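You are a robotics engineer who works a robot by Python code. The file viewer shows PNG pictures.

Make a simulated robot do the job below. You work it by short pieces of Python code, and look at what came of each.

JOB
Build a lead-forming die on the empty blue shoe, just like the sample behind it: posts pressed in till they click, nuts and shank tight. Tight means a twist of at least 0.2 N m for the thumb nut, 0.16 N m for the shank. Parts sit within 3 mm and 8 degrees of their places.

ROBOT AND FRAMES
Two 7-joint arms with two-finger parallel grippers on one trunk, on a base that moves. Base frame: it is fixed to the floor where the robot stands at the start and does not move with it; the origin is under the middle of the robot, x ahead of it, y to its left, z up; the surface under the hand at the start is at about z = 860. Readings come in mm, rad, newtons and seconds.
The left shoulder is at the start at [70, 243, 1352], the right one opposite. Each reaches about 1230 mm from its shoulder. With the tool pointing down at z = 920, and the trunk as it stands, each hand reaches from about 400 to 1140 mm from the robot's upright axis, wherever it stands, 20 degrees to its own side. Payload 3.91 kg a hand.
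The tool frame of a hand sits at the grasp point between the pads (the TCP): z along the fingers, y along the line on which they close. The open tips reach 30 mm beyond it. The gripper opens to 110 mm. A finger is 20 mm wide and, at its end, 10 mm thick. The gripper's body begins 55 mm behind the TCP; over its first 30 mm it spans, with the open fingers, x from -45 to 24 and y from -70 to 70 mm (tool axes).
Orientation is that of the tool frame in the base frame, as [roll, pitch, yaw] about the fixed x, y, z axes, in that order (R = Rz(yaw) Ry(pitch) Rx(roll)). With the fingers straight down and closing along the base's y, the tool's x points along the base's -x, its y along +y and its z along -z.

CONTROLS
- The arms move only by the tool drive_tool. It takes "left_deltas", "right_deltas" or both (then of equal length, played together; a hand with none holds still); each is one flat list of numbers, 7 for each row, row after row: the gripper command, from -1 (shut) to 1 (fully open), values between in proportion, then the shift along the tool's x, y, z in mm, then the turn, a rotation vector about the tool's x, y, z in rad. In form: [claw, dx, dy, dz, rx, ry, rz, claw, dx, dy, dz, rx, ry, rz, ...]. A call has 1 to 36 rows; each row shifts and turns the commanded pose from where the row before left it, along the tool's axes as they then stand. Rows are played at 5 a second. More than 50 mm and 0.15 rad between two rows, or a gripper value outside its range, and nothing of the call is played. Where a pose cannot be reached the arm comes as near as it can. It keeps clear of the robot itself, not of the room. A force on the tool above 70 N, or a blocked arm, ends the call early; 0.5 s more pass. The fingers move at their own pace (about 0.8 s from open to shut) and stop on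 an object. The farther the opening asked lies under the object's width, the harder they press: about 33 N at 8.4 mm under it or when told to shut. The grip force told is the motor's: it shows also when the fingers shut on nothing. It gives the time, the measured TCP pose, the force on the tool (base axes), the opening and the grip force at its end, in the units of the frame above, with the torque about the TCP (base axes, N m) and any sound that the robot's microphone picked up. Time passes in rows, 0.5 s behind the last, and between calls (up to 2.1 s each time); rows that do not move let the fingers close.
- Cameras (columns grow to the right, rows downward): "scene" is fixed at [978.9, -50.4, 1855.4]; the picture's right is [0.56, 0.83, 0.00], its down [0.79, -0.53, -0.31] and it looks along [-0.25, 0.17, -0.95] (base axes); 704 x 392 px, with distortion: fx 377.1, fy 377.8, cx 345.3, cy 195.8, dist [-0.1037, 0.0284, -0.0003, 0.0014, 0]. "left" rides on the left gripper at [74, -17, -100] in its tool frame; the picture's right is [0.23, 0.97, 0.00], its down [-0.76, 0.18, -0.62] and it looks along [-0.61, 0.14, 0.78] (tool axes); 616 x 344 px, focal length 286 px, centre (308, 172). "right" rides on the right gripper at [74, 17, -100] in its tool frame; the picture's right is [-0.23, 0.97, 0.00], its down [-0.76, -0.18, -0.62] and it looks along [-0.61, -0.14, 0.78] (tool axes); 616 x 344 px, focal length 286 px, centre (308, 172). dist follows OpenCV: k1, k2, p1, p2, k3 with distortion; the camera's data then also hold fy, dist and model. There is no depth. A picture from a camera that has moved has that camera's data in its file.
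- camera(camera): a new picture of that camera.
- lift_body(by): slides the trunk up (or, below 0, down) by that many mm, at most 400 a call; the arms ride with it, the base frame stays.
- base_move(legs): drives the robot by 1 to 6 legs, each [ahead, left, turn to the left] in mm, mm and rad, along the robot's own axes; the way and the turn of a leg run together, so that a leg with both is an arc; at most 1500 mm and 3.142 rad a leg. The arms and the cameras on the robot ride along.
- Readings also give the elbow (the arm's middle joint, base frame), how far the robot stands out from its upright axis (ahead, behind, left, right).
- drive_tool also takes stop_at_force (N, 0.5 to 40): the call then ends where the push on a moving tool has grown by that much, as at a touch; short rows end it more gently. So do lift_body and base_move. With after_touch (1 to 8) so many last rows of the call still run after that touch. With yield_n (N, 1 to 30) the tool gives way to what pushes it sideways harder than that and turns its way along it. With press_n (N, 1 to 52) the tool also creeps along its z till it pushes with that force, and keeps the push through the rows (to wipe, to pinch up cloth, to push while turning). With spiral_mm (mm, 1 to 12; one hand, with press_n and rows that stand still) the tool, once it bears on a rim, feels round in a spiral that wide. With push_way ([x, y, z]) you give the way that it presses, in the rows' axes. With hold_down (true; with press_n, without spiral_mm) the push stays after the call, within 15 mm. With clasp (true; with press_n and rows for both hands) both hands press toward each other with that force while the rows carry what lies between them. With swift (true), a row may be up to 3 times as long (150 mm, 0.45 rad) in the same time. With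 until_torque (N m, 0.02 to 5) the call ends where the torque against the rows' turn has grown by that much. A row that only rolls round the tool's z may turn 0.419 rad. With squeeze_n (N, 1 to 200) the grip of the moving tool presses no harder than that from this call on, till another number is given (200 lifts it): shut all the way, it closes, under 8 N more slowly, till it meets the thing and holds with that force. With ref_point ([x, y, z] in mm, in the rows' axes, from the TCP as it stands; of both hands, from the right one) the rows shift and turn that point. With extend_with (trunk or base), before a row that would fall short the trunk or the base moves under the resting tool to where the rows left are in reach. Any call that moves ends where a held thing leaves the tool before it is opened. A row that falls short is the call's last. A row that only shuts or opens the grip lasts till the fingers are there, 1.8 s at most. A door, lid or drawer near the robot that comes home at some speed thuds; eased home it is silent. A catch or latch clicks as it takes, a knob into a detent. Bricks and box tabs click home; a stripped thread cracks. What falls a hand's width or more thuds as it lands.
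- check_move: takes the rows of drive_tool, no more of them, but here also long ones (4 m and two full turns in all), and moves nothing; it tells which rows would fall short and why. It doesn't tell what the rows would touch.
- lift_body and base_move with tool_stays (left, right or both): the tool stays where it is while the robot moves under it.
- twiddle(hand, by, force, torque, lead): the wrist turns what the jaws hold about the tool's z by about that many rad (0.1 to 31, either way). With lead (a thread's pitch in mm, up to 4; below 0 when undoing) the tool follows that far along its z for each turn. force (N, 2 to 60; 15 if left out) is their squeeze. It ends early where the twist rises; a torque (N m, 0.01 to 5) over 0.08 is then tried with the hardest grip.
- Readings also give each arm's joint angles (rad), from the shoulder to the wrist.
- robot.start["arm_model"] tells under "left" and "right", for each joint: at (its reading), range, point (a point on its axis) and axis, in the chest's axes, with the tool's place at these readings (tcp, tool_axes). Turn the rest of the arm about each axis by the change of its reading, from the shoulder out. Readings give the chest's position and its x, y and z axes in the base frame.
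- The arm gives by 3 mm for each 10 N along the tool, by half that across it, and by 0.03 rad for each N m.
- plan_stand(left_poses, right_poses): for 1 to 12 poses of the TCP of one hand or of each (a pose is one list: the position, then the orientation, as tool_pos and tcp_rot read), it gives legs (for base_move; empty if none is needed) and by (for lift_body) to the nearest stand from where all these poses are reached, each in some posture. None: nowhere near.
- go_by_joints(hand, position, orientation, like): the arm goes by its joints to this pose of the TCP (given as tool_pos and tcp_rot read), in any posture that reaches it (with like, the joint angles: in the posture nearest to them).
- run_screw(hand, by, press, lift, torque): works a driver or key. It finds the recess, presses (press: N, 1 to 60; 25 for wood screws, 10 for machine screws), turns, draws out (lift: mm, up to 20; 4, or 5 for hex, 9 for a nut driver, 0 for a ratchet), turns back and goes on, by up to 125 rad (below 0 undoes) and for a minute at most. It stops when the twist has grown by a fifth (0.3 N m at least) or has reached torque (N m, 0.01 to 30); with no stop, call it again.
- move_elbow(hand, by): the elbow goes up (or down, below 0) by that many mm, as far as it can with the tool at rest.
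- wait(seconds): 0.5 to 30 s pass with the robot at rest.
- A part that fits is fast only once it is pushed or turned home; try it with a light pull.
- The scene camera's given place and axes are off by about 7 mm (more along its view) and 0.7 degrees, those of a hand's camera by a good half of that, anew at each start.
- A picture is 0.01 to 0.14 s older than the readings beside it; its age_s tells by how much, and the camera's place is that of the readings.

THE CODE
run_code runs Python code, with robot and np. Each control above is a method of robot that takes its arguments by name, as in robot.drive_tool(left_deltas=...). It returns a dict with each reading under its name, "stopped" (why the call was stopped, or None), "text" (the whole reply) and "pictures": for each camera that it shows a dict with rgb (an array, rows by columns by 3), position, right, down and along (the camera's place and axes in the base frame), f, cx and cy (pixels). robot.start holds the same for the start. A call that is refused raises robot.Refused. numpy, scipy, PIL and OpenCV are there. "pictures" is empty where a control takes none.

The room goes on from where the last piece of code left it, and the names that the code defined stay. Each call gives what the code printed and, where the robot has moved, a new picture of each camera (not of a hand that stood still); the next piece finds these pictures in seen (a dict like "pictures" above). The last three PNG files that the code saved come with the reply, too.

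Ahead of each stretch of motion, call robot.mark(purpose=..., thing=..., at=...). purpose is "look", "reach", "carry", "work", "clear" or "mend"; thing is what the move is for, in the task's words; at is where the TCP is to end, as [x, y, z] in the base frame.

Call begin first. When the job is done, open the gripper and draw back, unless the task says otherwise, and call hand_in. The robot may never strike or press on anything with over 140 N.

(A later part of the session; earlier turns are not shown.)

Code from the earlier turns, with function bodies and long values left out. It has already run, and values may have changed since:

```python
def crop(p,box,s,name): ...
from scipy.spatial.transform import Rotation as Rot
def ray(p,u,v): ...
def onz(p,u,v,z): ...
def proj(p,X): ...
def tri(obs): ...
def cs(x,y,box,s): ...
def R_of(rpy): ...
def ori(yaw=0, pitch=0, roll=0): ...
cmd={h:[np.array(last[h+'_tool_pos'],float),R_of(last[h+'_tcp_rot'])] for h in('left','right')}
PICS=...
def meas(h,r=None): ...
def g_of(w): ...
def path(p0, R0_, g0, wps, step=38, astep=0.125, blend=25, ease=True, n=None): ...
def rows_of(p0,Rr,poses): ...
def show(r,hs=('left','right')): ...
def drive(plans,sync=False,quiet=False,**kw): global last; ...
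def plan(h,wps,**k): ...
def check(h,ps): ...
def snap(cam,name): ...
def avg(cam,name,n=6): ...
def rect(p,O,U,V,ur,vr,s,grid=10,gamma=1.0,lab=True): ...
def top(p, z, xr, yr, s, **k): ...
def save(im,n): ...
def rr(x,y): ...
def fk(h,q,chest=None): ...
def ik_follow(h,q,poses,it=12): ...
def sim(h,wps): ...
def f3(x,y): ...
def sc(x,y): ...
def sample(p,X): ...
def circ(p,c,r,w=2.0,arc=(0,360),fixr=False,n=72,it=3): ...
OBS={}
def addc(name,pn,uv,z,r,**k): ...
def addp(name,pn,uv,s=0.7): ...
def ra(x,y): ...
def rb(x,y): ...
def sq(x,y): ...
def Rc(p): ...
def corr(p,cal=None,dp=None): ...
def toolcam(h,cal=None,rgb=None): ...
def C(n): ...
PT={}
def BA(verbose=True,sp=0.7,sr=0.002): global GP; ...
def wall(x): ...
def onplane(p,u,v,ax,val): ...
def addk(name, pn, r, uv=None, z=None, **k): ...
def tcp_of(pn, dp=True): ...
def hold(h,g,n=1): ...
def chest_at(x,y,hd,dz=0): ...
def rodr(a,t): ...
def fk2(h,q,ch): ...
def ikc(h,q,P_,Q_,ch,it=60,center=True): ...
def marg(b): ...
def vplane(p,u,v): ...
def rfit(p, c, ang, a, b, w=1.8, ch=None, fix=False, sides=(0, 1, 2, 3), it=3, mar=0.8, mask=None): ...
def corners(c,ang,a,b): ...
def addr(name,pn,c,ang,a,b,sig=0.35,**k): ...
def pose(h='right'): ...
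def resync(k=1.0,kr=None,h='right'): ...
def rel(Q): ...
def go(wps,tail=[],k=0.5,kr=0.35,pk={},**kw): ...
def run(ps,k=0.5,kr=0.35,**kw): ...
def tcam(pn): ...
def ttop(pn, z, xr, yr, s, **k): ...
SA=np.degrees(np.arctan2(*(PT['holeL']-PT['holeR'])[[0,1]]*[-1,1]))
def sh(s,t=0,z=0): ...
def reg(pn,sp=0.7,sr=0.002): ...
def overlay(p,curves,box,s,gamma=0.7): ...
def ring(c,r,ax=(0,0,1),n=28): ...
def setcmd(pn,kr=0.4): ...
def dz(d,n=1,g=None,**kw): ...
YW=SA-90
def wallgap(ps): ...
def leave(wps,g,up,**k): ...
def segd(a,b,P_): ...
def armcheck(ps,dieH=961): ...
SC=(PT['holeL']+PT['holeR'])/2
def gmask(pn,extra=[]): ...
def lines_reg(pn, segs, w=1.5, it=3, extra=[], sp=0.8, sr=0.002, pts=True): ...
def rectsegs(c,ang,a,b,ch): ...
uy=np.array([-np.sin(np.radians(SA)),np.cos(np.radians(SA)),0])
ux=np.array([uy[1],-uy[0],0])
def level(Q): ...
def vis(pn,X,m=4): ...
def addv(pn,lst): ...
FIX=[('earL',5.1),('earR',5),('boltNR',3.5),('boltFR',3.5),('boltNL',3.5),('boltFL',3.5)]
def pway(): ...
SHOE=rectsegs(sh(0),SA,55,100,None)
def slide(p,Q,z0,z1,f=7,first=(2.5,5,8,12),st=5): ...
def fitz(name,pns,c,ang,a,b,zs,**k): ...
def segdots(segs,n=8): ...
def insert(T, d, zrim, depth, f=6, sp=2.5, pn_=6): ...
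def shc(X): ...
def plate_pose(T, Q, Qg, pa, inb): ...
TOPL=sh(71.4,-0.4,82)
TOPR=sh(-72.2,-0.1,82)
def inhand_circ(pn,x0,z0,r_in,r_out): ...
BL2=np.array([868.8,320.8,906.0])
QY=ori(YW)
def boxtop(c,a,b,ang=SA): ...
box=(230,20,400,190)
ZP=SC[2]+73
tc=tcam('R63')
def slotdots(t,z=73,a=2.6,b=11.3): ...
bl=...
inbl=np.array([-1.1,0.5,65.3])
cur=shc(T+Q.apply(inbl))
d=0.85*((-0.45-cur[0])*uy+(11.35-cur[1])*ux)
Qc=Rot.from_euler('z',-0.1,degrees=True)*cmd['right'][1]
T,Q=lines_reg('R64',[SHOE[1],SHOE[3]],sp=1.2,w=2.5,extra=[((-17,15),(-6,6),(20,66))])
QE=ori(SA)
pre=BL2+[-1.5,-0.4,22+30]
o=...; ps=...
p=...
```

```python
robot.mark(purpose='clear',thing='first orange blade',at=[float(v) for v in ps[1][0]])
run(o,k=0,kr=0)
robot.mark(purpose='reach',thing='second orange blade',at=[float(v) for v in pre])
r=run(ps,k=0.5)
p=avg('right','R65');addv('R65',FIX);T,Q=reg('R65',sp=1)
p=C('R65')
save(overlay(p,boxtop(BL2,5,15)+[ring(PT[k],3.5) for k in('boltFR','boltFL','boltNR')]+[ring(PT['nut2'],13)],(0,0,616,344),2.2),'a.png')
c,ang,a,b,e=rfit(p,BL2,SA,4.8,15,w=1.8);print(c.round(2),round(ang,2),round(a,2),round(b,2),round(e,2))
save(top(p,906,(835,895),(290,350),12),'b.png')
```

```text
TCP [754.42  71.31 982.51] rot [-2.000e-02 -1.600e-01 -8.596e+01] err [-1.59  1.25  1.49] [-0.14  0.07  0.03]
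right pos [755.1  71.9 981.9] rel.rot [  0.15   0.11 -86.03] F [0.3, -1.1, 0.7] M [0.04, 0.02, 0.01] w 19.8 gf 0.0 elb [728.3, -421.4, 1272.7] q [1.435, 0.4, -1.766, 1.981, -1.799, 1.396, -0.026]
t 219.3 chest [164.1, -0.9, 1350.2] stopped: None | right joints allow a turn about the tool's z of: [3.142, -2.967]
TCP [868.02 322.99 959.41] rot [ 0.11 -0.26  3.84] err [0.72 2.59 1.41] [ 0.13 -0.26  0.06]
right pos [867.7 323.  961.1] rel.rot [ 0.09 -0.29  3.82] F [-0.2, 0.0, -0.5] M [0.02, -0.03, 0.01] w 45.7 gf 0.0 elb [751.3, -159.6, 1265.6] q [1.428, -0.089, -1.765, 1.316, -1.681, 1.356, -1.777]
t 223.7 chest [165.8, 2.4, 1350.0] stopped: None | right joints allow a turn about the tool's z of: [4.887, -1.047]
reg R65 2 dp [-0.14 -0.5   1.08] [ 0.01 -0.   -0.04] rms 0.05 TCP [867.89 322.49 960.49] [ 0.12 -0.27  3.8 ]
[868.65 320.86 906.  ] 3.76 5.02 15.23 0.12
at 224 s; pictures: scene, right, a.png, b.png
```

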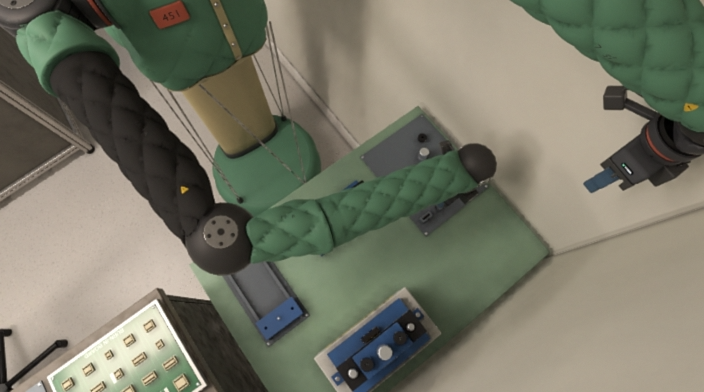

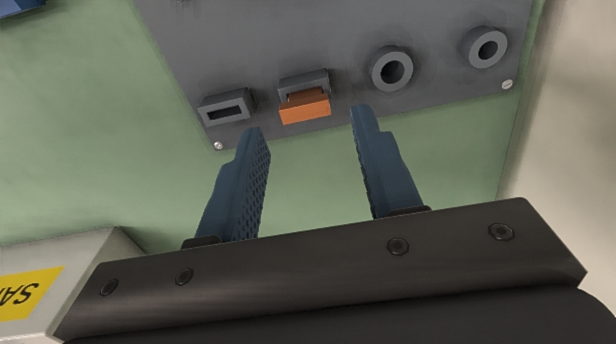

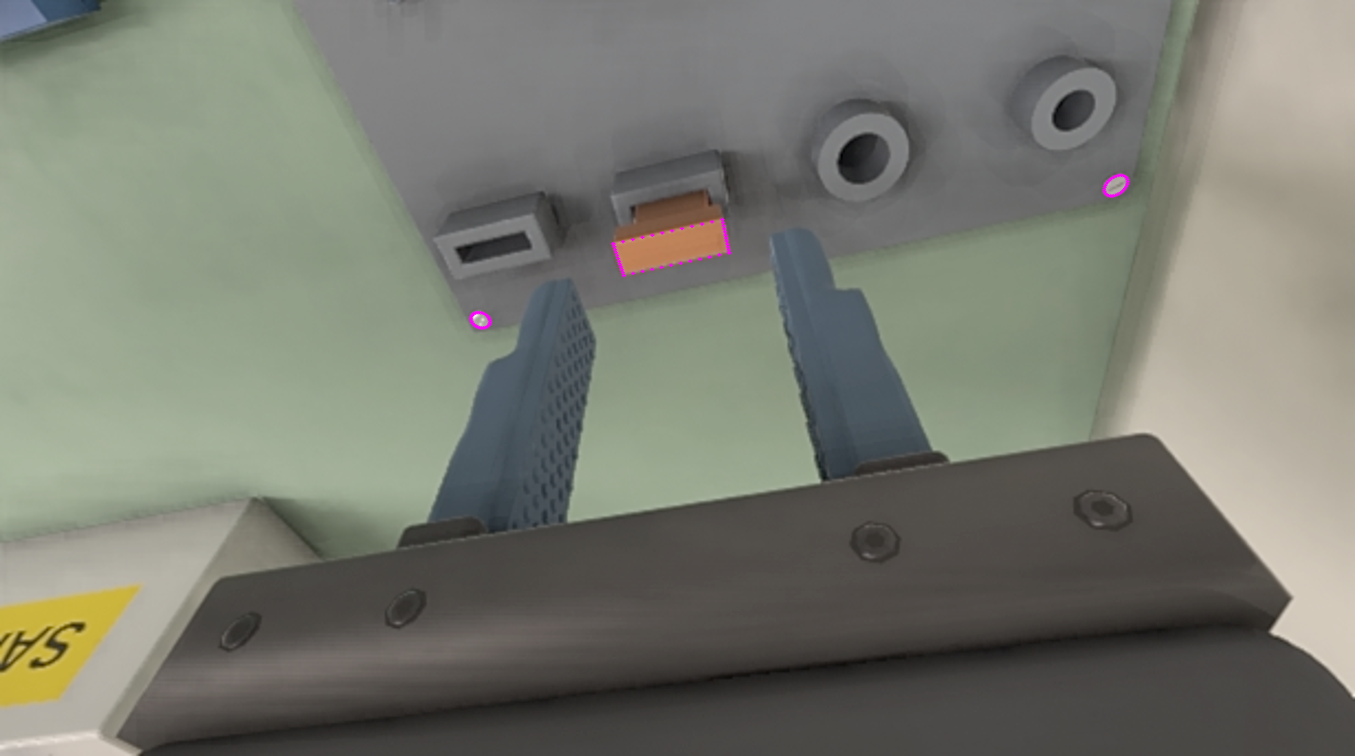

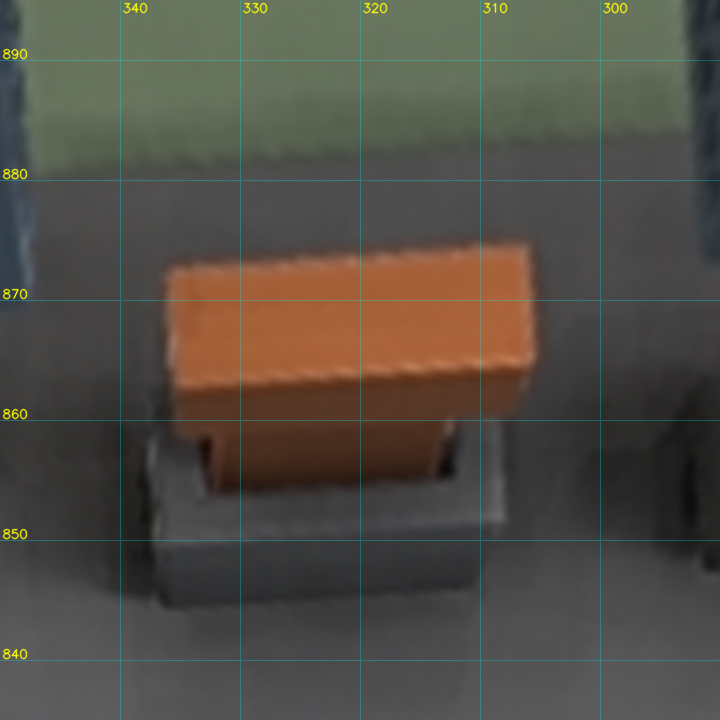

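```python
cmd['right'][0]=0.3*cmd['right'][0]+0.7*T
tg=c+[0,0,21.6]-1.2*ux
robot.mark(purpose='reach',thing='second orange blade',at=[float(v) for v in tg])
r=go([(tg,QE,g_of(42))],tail=[-1],pk=dict(step=20),k=0.5)
p=avg('right','R66');addv('R66',FIX);T,Q=reg('R66',sp=1)
p=C('R66');crop(p,(220,60,420,220),6,'a.png')
tc=tcam('R66');zt=T[2]-906
c2,ang2,a2,b2,e2=rfit(tc,[-1,0,zt],0,5,15,w=2,sides=(0,2));print(zt,c2.round(2),round(ang2,2),round(a2,2),round(e2,2))
save(ttop('R66',zt,(-15,30),(-25,25),14),'b.png')
```

```text
TCP [867.4  320.46 928.04] rot [-0.16 -0.07  3.73] err [-0.05 -0.32  0.44] [-0.15 -0.08 -0.05]
right pos [868.  321.3 927.9] rel.rot [-0.15 -0.06  3.76] F [0.6, -0.4, 0.0] M [0.02, -0.05, -0.01] w 28.6 gf 32.0 elb [742.5, -152.8, 1249.1] q [1.395, -0.098, -1.787, 1.288, -1.7, 1.332, -1.785]
t 225.7 chest [165.9, 2.5, 1350.0] stopped: None | right joints allow a turn about the tool's z of: [4.887, -1.047]
reg R66 2 dp [-0.31  0.45 -0.67] [ 0.02  0.01 -0.01] rms 0.03 TCP [867.08 320.9  927.37] [-0.14 -0.06  3.73]
21.368055940398108 [-0.95 -0.   21.37] -0.26 4.96 0.16
at 226 s; pictures: scene, right, a.png, b.png
```

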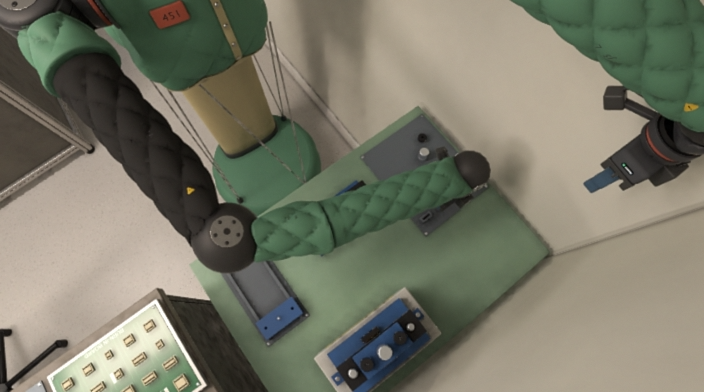

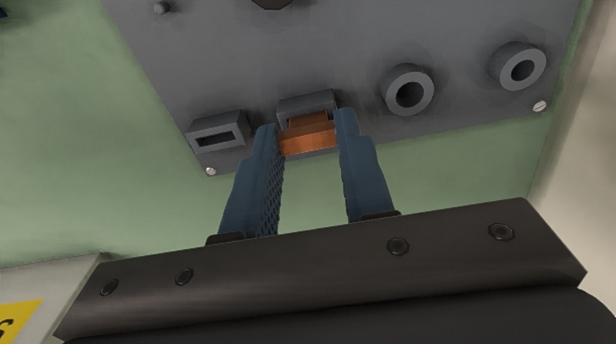

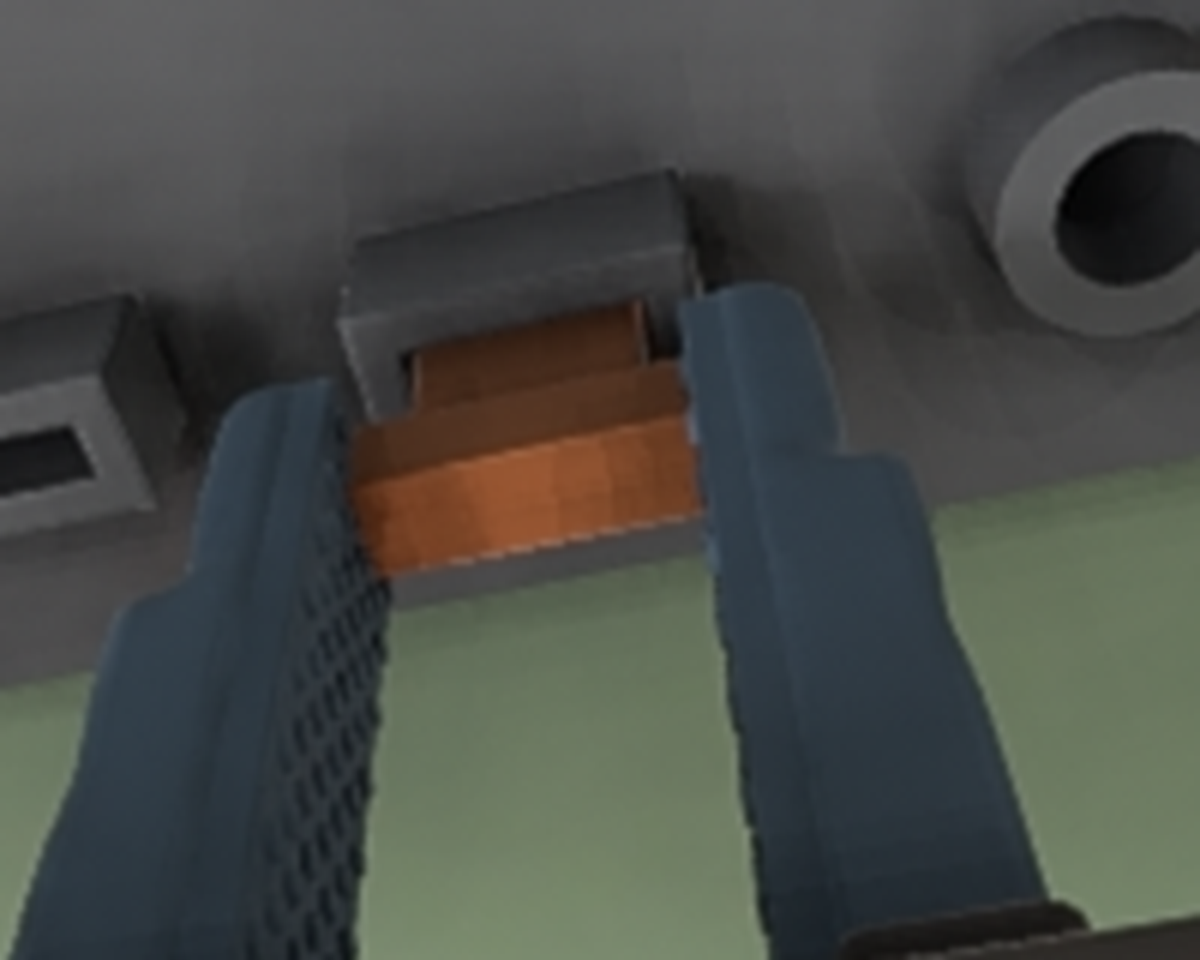

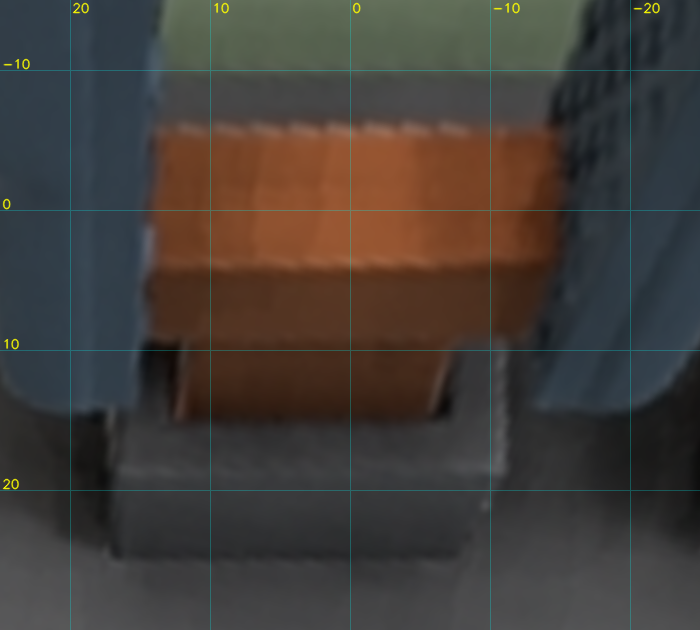

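```python
inbl=np.array([-0.95,0,65.3])
tgt=sh(-0.45,-10.55,73+9)-QE.apply(inbl);print(tgt)
p0=cmd['right'][0]
ps=plan('right',[(p0+[0,0,45],None),(p0+[-14,-40,108],QE),(np.array([785,90,1042.]),QE),(tgt+[6,1,13],QE),(tgt,QE)],step=38,blend=22)
for p,q,g in ps: print(p.round(0),end=' ')
robot.mark(purpose='carry',thing='second orange blade',at=[float(v) for v in tgt])
r=run(ps,k=0.5)
p=avg('right','R67');T,Q=tcp_of('R67');p=C('R67')
crop(p,(0,0,616,344),2.2,'a.png');crop(p,(220,40,400,190),7,'b.png')
```

```text
[ 733.92839973   67.90494843 1025.53331937]
[867. 321. 948.] [865. 314. 982.] [ 859.  295. 1013.] [ 850.  272. 1034.] [ 838.  239. 1037.] [ 826.  204. 1038.] [ 814.  170. 1039.] [ 801.  136. 1041.] [ 789.  102. 1042.] [ 763.   80. 1040.] [ 740.   69. 1036.] [ 734.   68. 1026.] TCP [ 735.78   66.7  1022.14] rot [0.22 0.31 3.75] err [ 1.86 -1.2  -3.39] [ 0.2   0.32 -0.04]
right pos [ 735.7   66.9 1023. ] rel.rot [0.26 0.29 3.76] F [-0.8, 0.2, -0.3] M [0.0, -0.01, -0.03] w 28.6 gf 33.1 elb [729.3, -428.0, 1315.9] q [1.513, 0.41, -1.78, 2.049, -1.733, 1.386, -1.548]
t 229.2 chest [165.2, -0.2, 1351.8] stopped: None | right joints allow a turn about the tool's z of: [4.712, -1.396]
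at 229 s; pictures: scene, right, a.png, b.png
```

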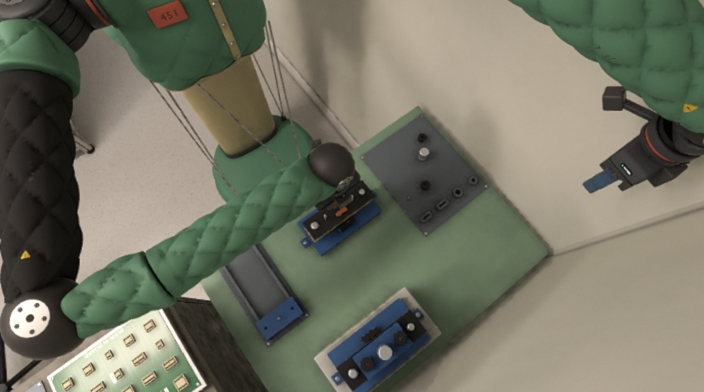

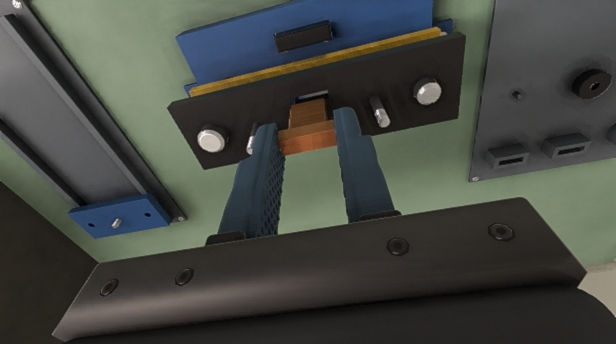

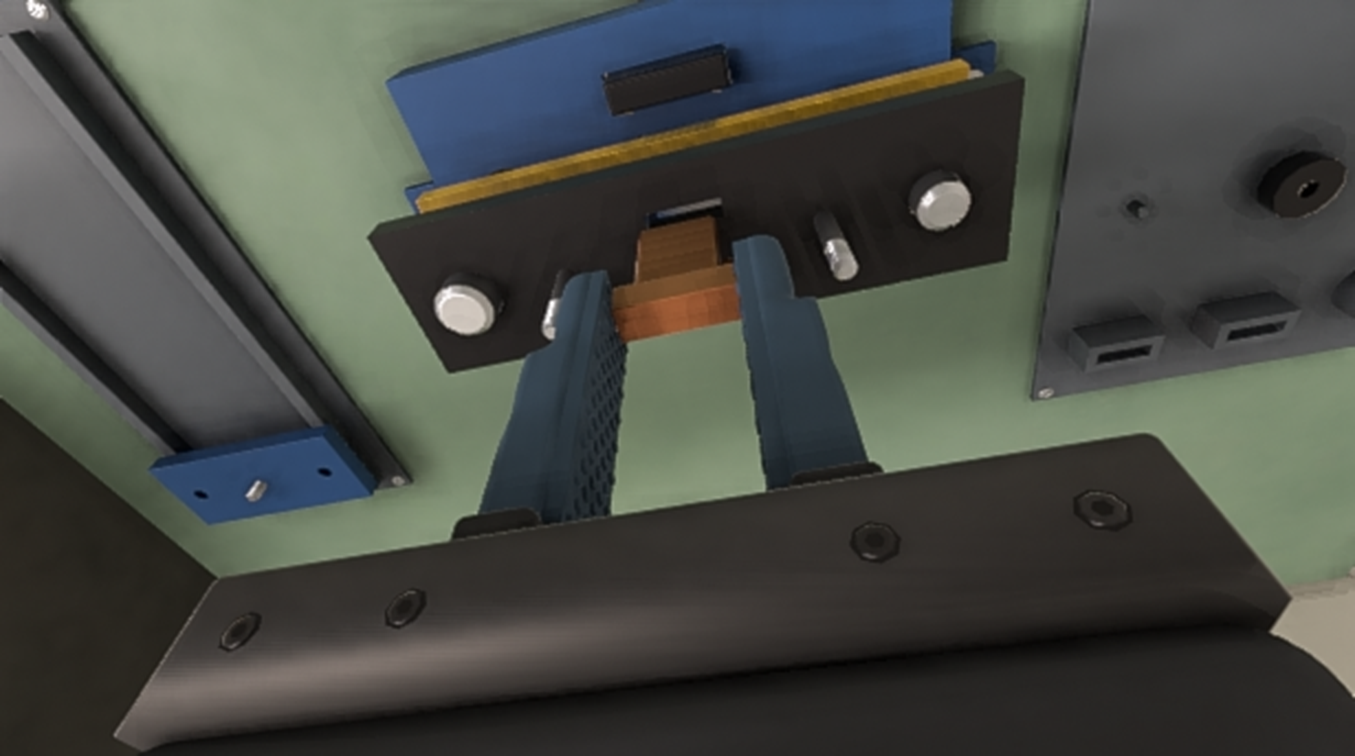

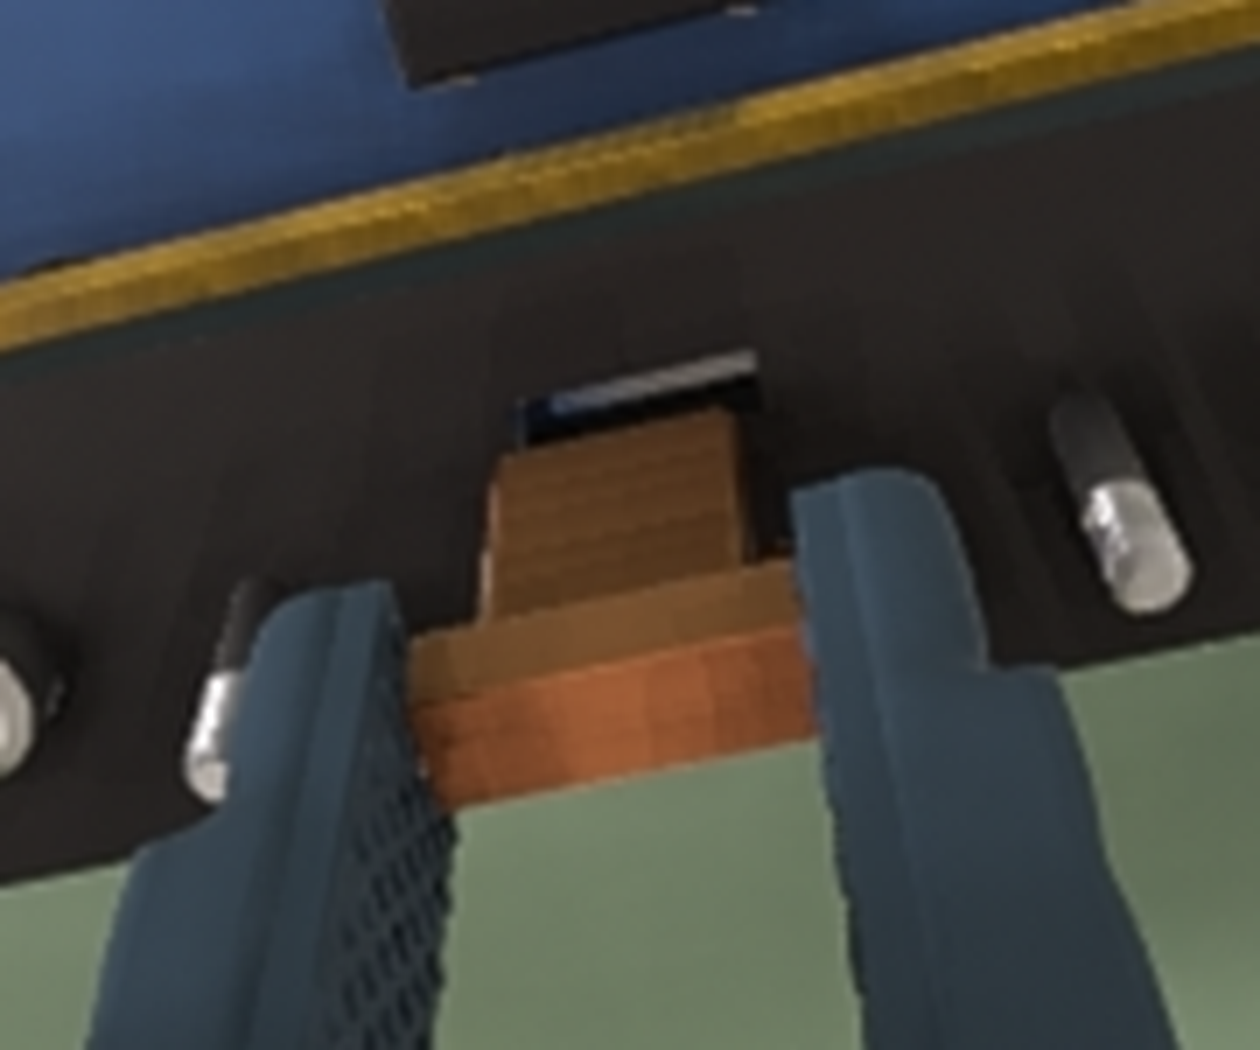

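```python
pn='R67';addv(pn,[('boltFR',3.5),('rkFL',3.5),('rkNL',3.5)])
print([k for k in OBS if k[1]==pn])
b0=(0,0,616,344)
addp('shoeNR',pn,cs(388,80,b0,2.2),0.6)
T,Q=reg(pn,sp=1.2);p=C(pn)
for nm,r_,c0 in (('L',5.5,TOPL),('R',6.5,TOPR)):
    c_,r2,e=circ(p,c0,r_,w=1.5);print(nm,shc(c_),round(r2,2),round(e,2))
box=(220,40,400,190)
for z in (72,73):
  print(z,[ (nm,shc(onz(p,*cs(*uv,bx,s),SC[2]+z))[:2]) for nm,uv,bx,s in [('slotNR',(516,402),box,7),('slotNL',(755,349),box,7),('slotFL',(764,406),box,7),('pNR',(368,237),b0,2.2),('pFR',(450,373),b0,2.2),('pNL',(1024,78),b0,2.2),('pFL',(1007,260),b0,2.2)]])
tc=tcam(pn)
for nm,uv,z in [('tipR',(499,459),65.3),('tipL',(727,406),65.3)]: print(nm,onz(tc,*cs(*uv,box,7),z).round(2))
print('tip centre',shc(T+Q.apply(inbl)))
bl=[np.linspace([inbl[0]+2,y,31.4],[inbl[0]+2,y,65.3],14) for y in(-10.5,10.5)]+[np.linspace([inbl[0]+2,10.5,65.3],[inbl[0]+2,-10.5,65.3],12)]
save(overlay(p,boxtop(sh(-0.45,-10.55,73),2.8,11.25)+[T+Q.apply(b) for b in bl],(275,80,345,140),16,gamma=0.5),'a.png')
save(overlay(p,boxtop(sh(-0.45,0.4,73),27,93)+[ring(TOPL,5.5),ring(TOPR,6.5)]+[ring(sh(s-0.45,0.4,73+34),3) for s in(40,-40)],(150,0,490,200),4,gamma=0.5),'b.png')
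```

```text
[('boltFR', 'R67'), ('rkFL', 'R67')]
reg R67 3 dp [-0.89 -0.73  1.52] [0.05 0.04 0.03] rms 0.36 TCP [ 734.89   65.97 1023.66] [0.27 0.35 3.78]
L [70.95 -0.64 82.  ] 7.17 0.14
R [-73.59   0.58  82.  ] 7.57 0.43
72 [('slotNR', array([-11.02, -13.61])), ('slotNL', array([ 11.43, -13.44])), ('slotFL', array([11.2 , -7.86])), ('pNR', array([-94.11, -26.23])), ('pFR', array([-93.57,  27.16])), ('pNL', array([ 93.58, -26.7 ])), ('pFL', array([93.72, 27.  ]))]
73 [('slotNR', array([-10.87, -14.03])), ('slotNL', array([ 11.45, -13.86])), ('slotFL', array([11.22, -8.31])), ('pNR', array([-93.48, -26.57])), ('pFR', array([-92.95,  26.51])), ('pNL', array([ 93.14, -27.04])), ('pFL', array([93.27, 26.35]))]
tipR [  1.06 -10.59  65.3 ]
tipL [ 1.25 10.34 65.3 ]
tip centre [ -2.13 -10.11  80.12]
at 229 s; pictures: a.png, b.png
```

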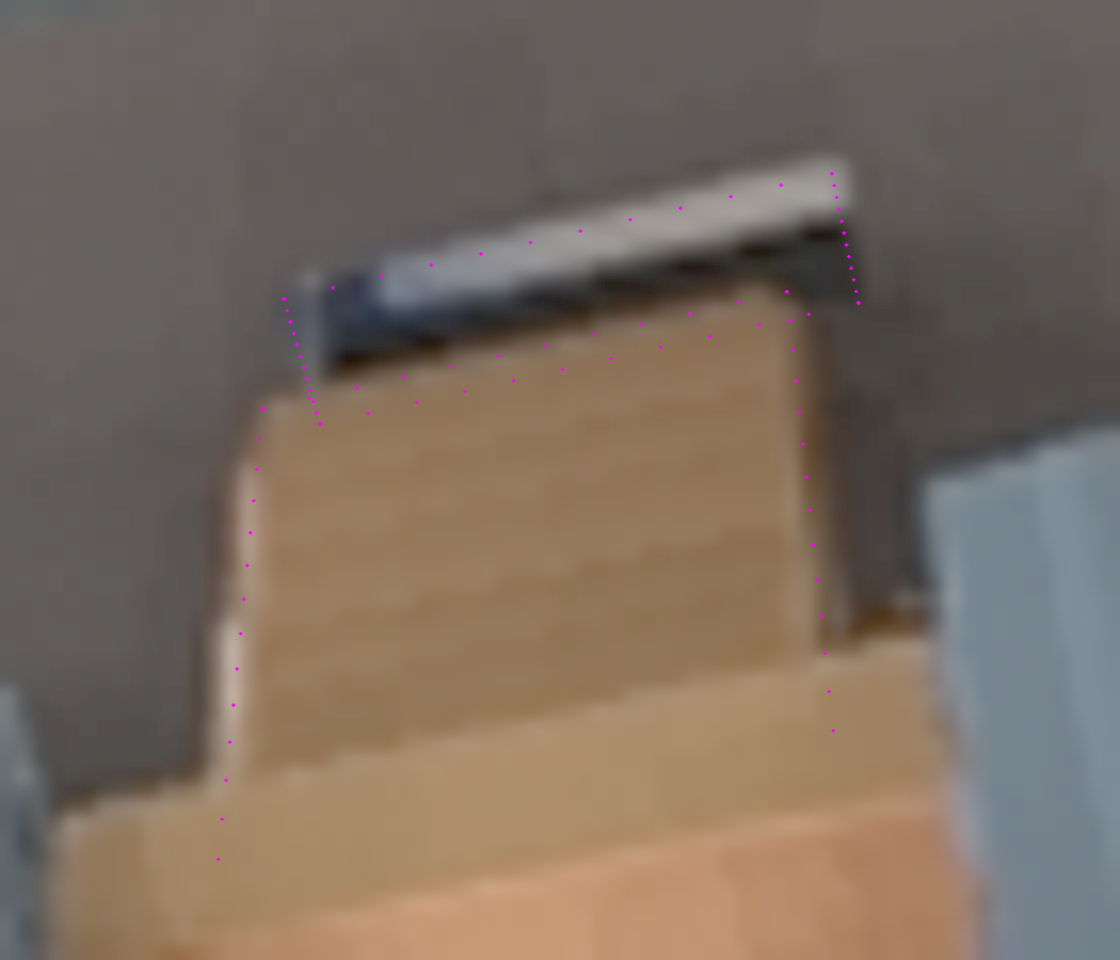

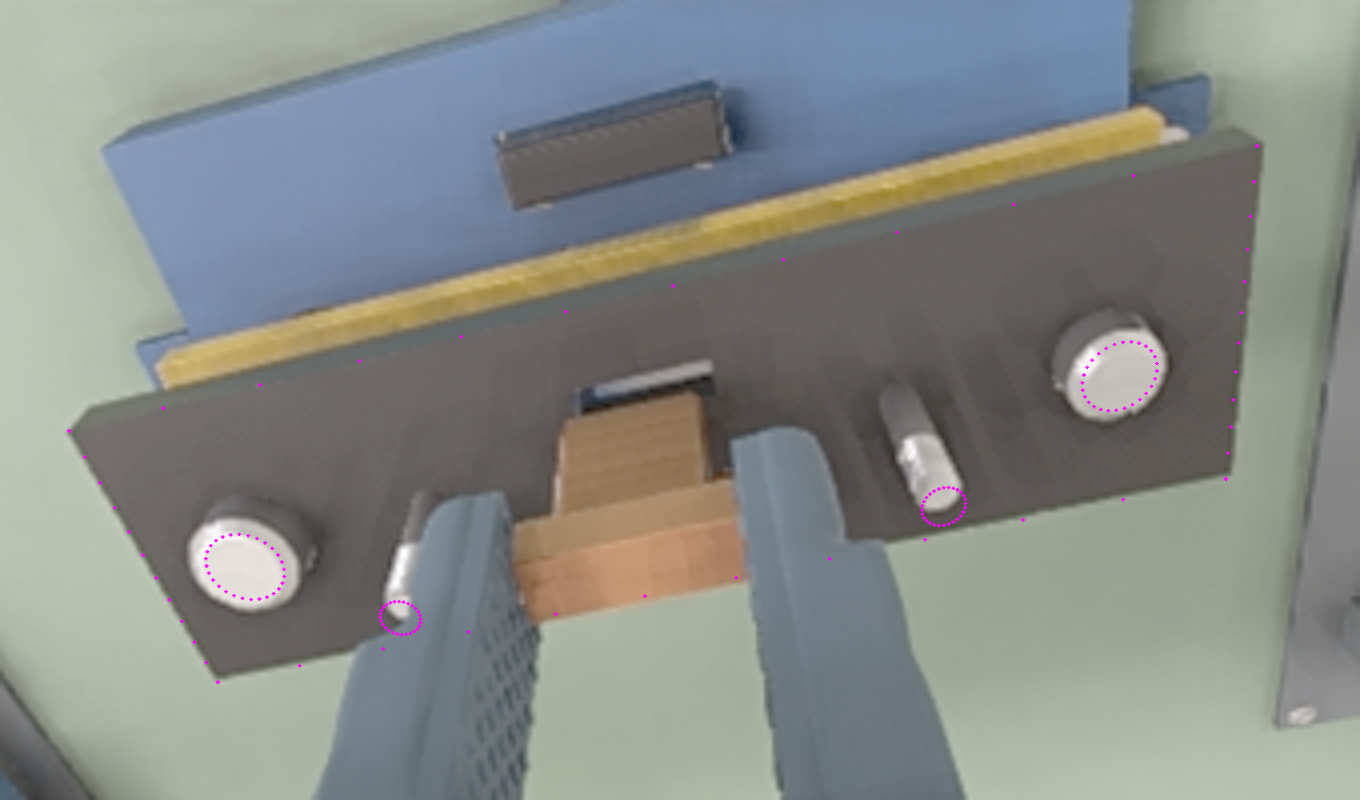

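```python
inbl=np.array([-0.85,-0.1,65.3]);cur=shc(T+Q.apply(inbl))
d=0.88*((0.25-cur[0])*uy+(-11.0-cur[1])*ux);print(cur,d)
cmd['right'][0]=T.copy();Qc=cmd['right'][1]
robot.mark(purpose='carry',thing='second orange blade',at=[float(T[0]+d[0]),float(T[1]+d[1]),982.0])
r=slide(T+d,Qc,T[2],979.5,f=4.5,first=(1.5,3.5,6,8.5,12),st=5)
p=avg('right','R68');pn='R68';addv(pn,[('boltFR',3.5),('rkFL',3.5),('rkNL',3.5)]);T,Q=reg(pn,sp=1.2)
print(shc(T+Q.apply(inbl)));crop(C(pn),(0,0,616,344),2.2,'a.png');crop(C(pn),(220,40,400,190),7,'b.png')
```

```text
[ -2.23 -10.21  80.12] [-0.83756795  2.13181911  0.        ]
TCP [ 733.63   68.79 1015.42] rot [0.2  0.17 3.77] err [-0.43  0.69 35.92] [ 0.11  0.07 -0.  ]
right pos [ 734.    67.9 1016.1] rel.rot [0.26 0.29 3.76] F [0.4, 0.1, 0.7] M [-0.03, -0.06, -0.01] w 28.6 gf 32.3 elb [727.1, -421.4, 1311.8] q [1.503, 0.405, -1.787, 2.046, -1.747, 1.382, -1.543]
t 230.9 chest [165.2, -0.2, 1351.8] stopped: stopped in row 6 (right hand): the force on the tool changed by as much as was asked; the commanded pose now lies on the row's line, as far along as the tool got | right joints allow a turn about the tool's z of: [4.712, -1.396] / stopped in row 6 (right hand): the force on the tool changed by as much as was asked; the commanded pose now lies on the row's line, as far along as the tool got
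skip boltFR [909.3 240.5 863.2] 3.43 0.32
reg R68 1 dp [-0.66  0.05 -0.74] [ 0.02  0.03 -0.02] rms 0.05 TCP [ 732.97   68.84 1014.69] [0.22 0.21 3.75]
[  0.7  -11.78  71.15]
at 231 s; pictures: scene, right, a.png, b.png
```

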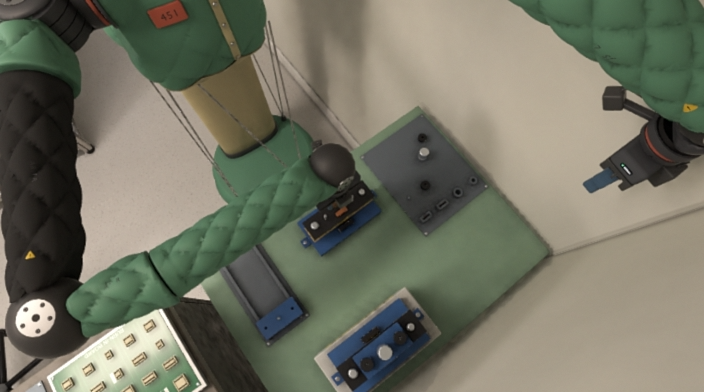

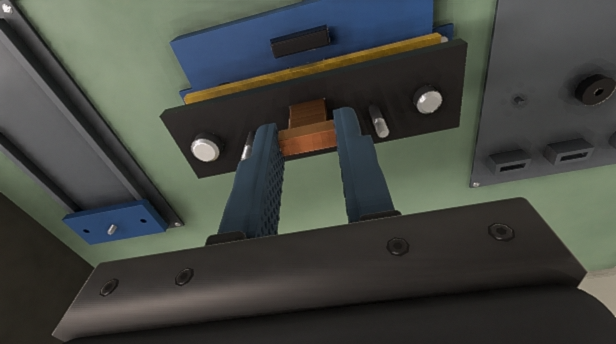

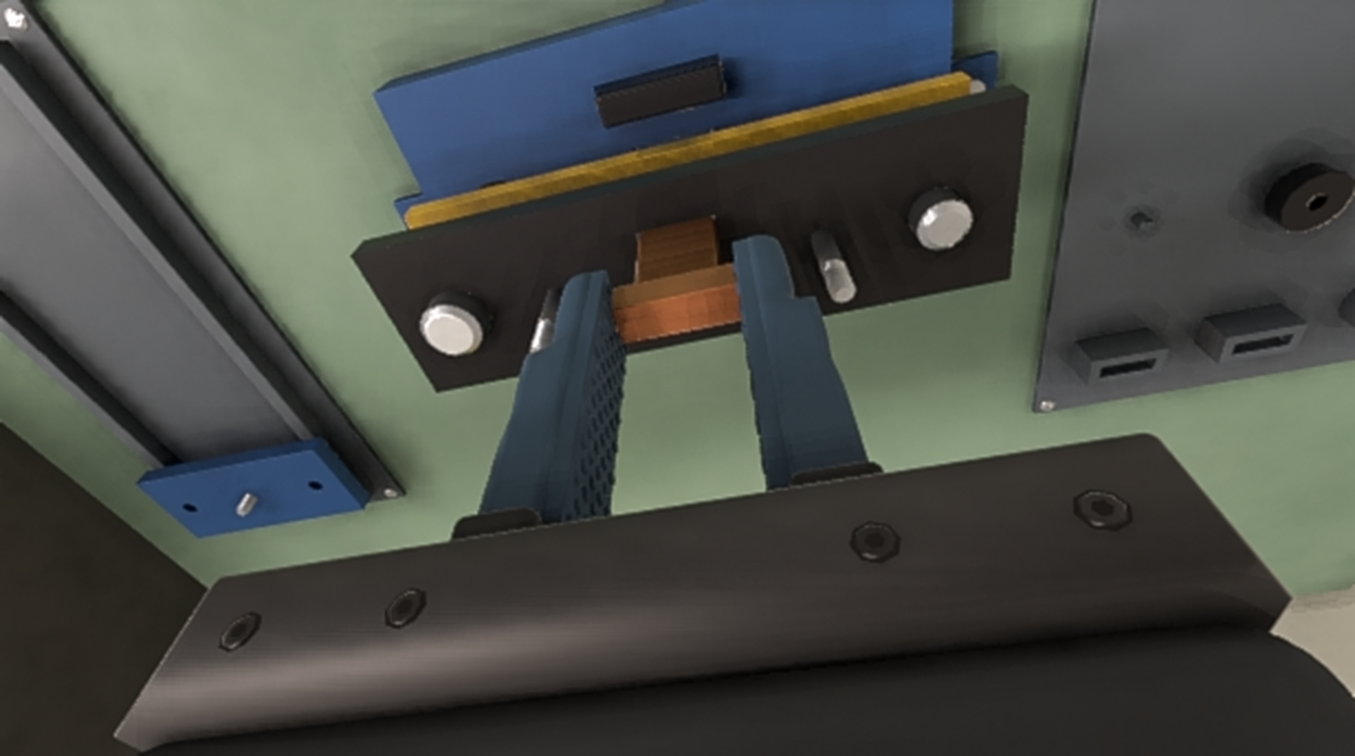

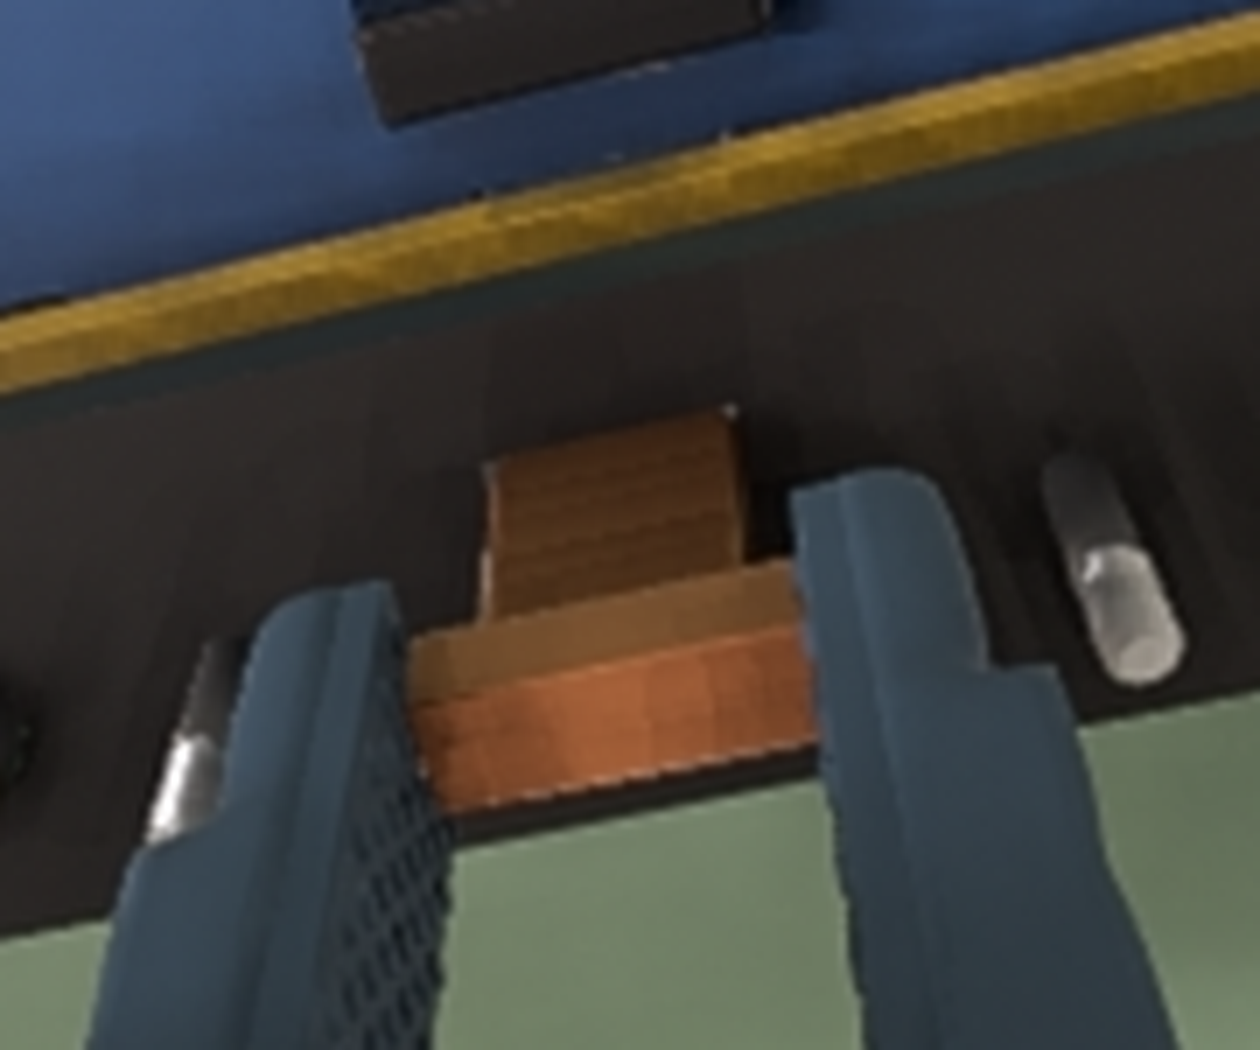

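```python
p=C('R68');zt=shc(T+Q.apply(inbl))[2]
for z in (zt,):
  print(z,[ (nm,shc(onz(p,*cs(*uv,bx,s),SC[2]+z))[:2]) for nm,uv,bx,s in [('slotNR',(487,468),box,7),('slotNL',(736,406),box,7),('pNR',(352,256),b0,2.2),('pFR',(438,391),b0,2.2),('pNL',(1028,96),b0,2.2),('pFL',(1010,278),b0,2.2)]])
p0,Qc=cmd['right'];d=1.1*ux-0.1*uy
robot.mark(purpose='carry',thing='second orange blade',at=[float(p0[0]+d[0]),float(p0[1]+d[1]),982.0])
ps=[(p0+d+[0,0,0.5],Qc,-1)]+[(p0+d+[0,0,-z],Qc,-1) for z in (0.7,2.5,5,9,14,19,24,29,32,34.5,36.5)]
r=run(ps,k=0,kr=0,stop_at_force=5)
pn='R69';p=avg('right',pn);addv(pn,[('boltFR',3.5),('rkFL',3.5),('rkNL',3.5)]);T,Q=reg(pn,sp=1.2)
print(shc(T+Q.apply(inbl)));crop(C(pn),(220,40,400,190),7,'b.png')
```

```text
71.15 [('slotNR', array([-11.06, -13.12])), ('slotNL', array([ 11.92, -13.66])), ('pNR', array([-93.85, -26.31])), ('pFR', array([-93.26,  26.62])), ('pNL', array([ 94.24, -26.41])), ('pFL', array([94.4 , 26.76]))]
TCP [733.25  69.02 981.86] rot [0.07 0.33 3.67] err [-1.49  0.26  2.94] [-0.14  0.15 -0.1 ]
right pos [734.   69.1 982.2] rel.rot [0.15 0.29 3.7 ] F [-1.5, -0.8, 1.6] M [-0.1, 0.01, 0.01] w 28.6 gf 32.8 elb [729.6, -418.6, 1291.1] q [1.466, 0.398, -1.813, 2.021, -1.791, 1.36, -1.548]
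t 233.9 chest [164.9, -0.3, 1351.8] stopped: stopped in row 12 (right hand): the force on the tool changed by as much as was asked; the commanded pose now lies on the row's line, as far along as the tool got | right joints allow a turn about the tool's z of: [4.887, -1.396] / stopped in row 12 (right hand): the force on the tool changed by as much as was asked; the commanded pose now lies on the row's line, as far along as the tool got
Traceback (most recent call last):
  File "code116", line 8, in <module>
    pn='R69';p=avg('right',pn);addv(pn,[('boltFR',3.5),('rkFL',3.5),('rkNL',3.5)]);T,Q=reg(pn,sp=1.2)
                                                                                       ~~~^^^^^^^^^^^
  File "code30", line 5, in reg
    s=least_squares(f,np.zeros(6),loss='soft_l1',x_scale=[1,1,1,.003,.003,.003]);DP[pn]=s.x
  File "code30", line 4, in <lambda>
    f=lambda d:np.r_[((proj(corr(PICS[pn],dp=d),X)-U)/S).ravel(),d/[sp,sp,sp,sr,sr,sr]]
                       ~~~~^^^^^^^^^^^^^^^^^^^^^^^
  File "code2", line 14, in proj
    X=np.atleast_2d(np.array(X,float))-p['position']
      ~~~~~~~~~~~~~~~~~~~~~~~~~~~~~~~~^~~~~~~~~~~~~~
ValueError: operands could not be broadcast together with shapes (1,0) (3,)
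at 234 s; pictures: scene, right
```

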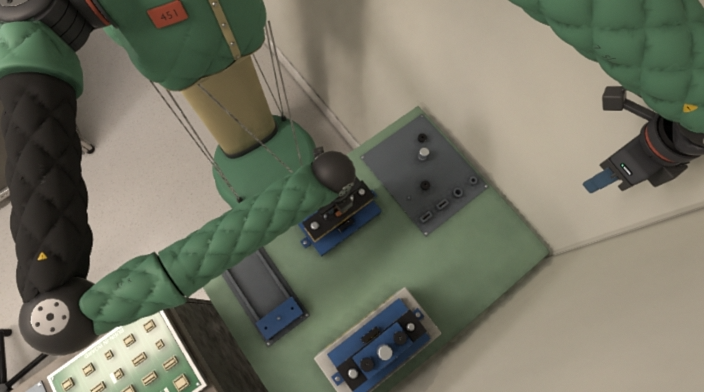

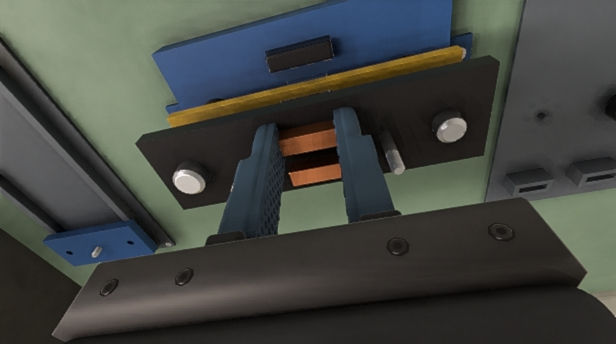

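```python
pn='R69';crop(PICS[pn],(120,30,510,230),3.4,'a.png')
tc=tcam(pn)
print(rfit(tc,[-1,0,21.4],0,5,15,w=2,sides=(0,2)))
print(rfit(tc,[-23,0,21.4],0,5,15,w=2.5,sides=(0,2,3)))
CAP=np.array([882.9,-197.2,881.9])
pre=CAP+[0,0,21.8+34]
o,ps=leave([(np.array([775,-20,1030.]),ori(-30),g_of(55)),(pre+[-14,24,45],ori(YW+8),g_of(70)),(pre,QY,g_of(70))],g_of(34),45,step=38,blend=22,astep=0.13)
check('right',o+ps);armcheck(ps)
for p,q,g in ps: print(p.round(0),rel(q)[2],end=' | ')
```

```text
(array([-1.11650790e+00,  2.23795696e-04,  2.14000000e+01]), np.float64(-0.1331518706035651), np.float64(5.325103838497565), np.float64(15.0), 0.08079522978675328)
(array([-22.9144177 ,  -0.22245764,  21.4       ]), np.float64(0.028739538784598714), np.float64(5.773526703925984), np.float64(15.00889873483775), 0.11158563769652288)
16 rows: every row is in reach
axis gap to cabinet/die [171. 233.] end elbow [ 620. -600. 1272.] q [ 1.39  0.79 -1.76  1.81 -1.78  1.29 -0.57]
[ 733.   69. 1003.] 3.67 | [ 738.   60. 1025.] 1.01 | [ 746.   42. 1028.] -6.39 | [ 755.   23. 1028.] -13.8 | [ 764.    3. 1029.] -21.2 | [ 774.  -16. 1029.] -28.61 | [ 787.  -39. 1024.] -36.01 | [ 801.  -63. 1017.] -43.42 | [ 816.  -86. 1010.] -50.82 | [ 830. -110. 1002.] -58.23 | [ 844. -133.  995.] -65.63 | [ 859. -157.  988.] -73.04 | [ 872. -178.  972.] -79.93 | [ 879. -191.  949.] -84.22 | [ 883. -197.  938.] -86.22 |
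at 234 s; pictures: scene, a.png
```

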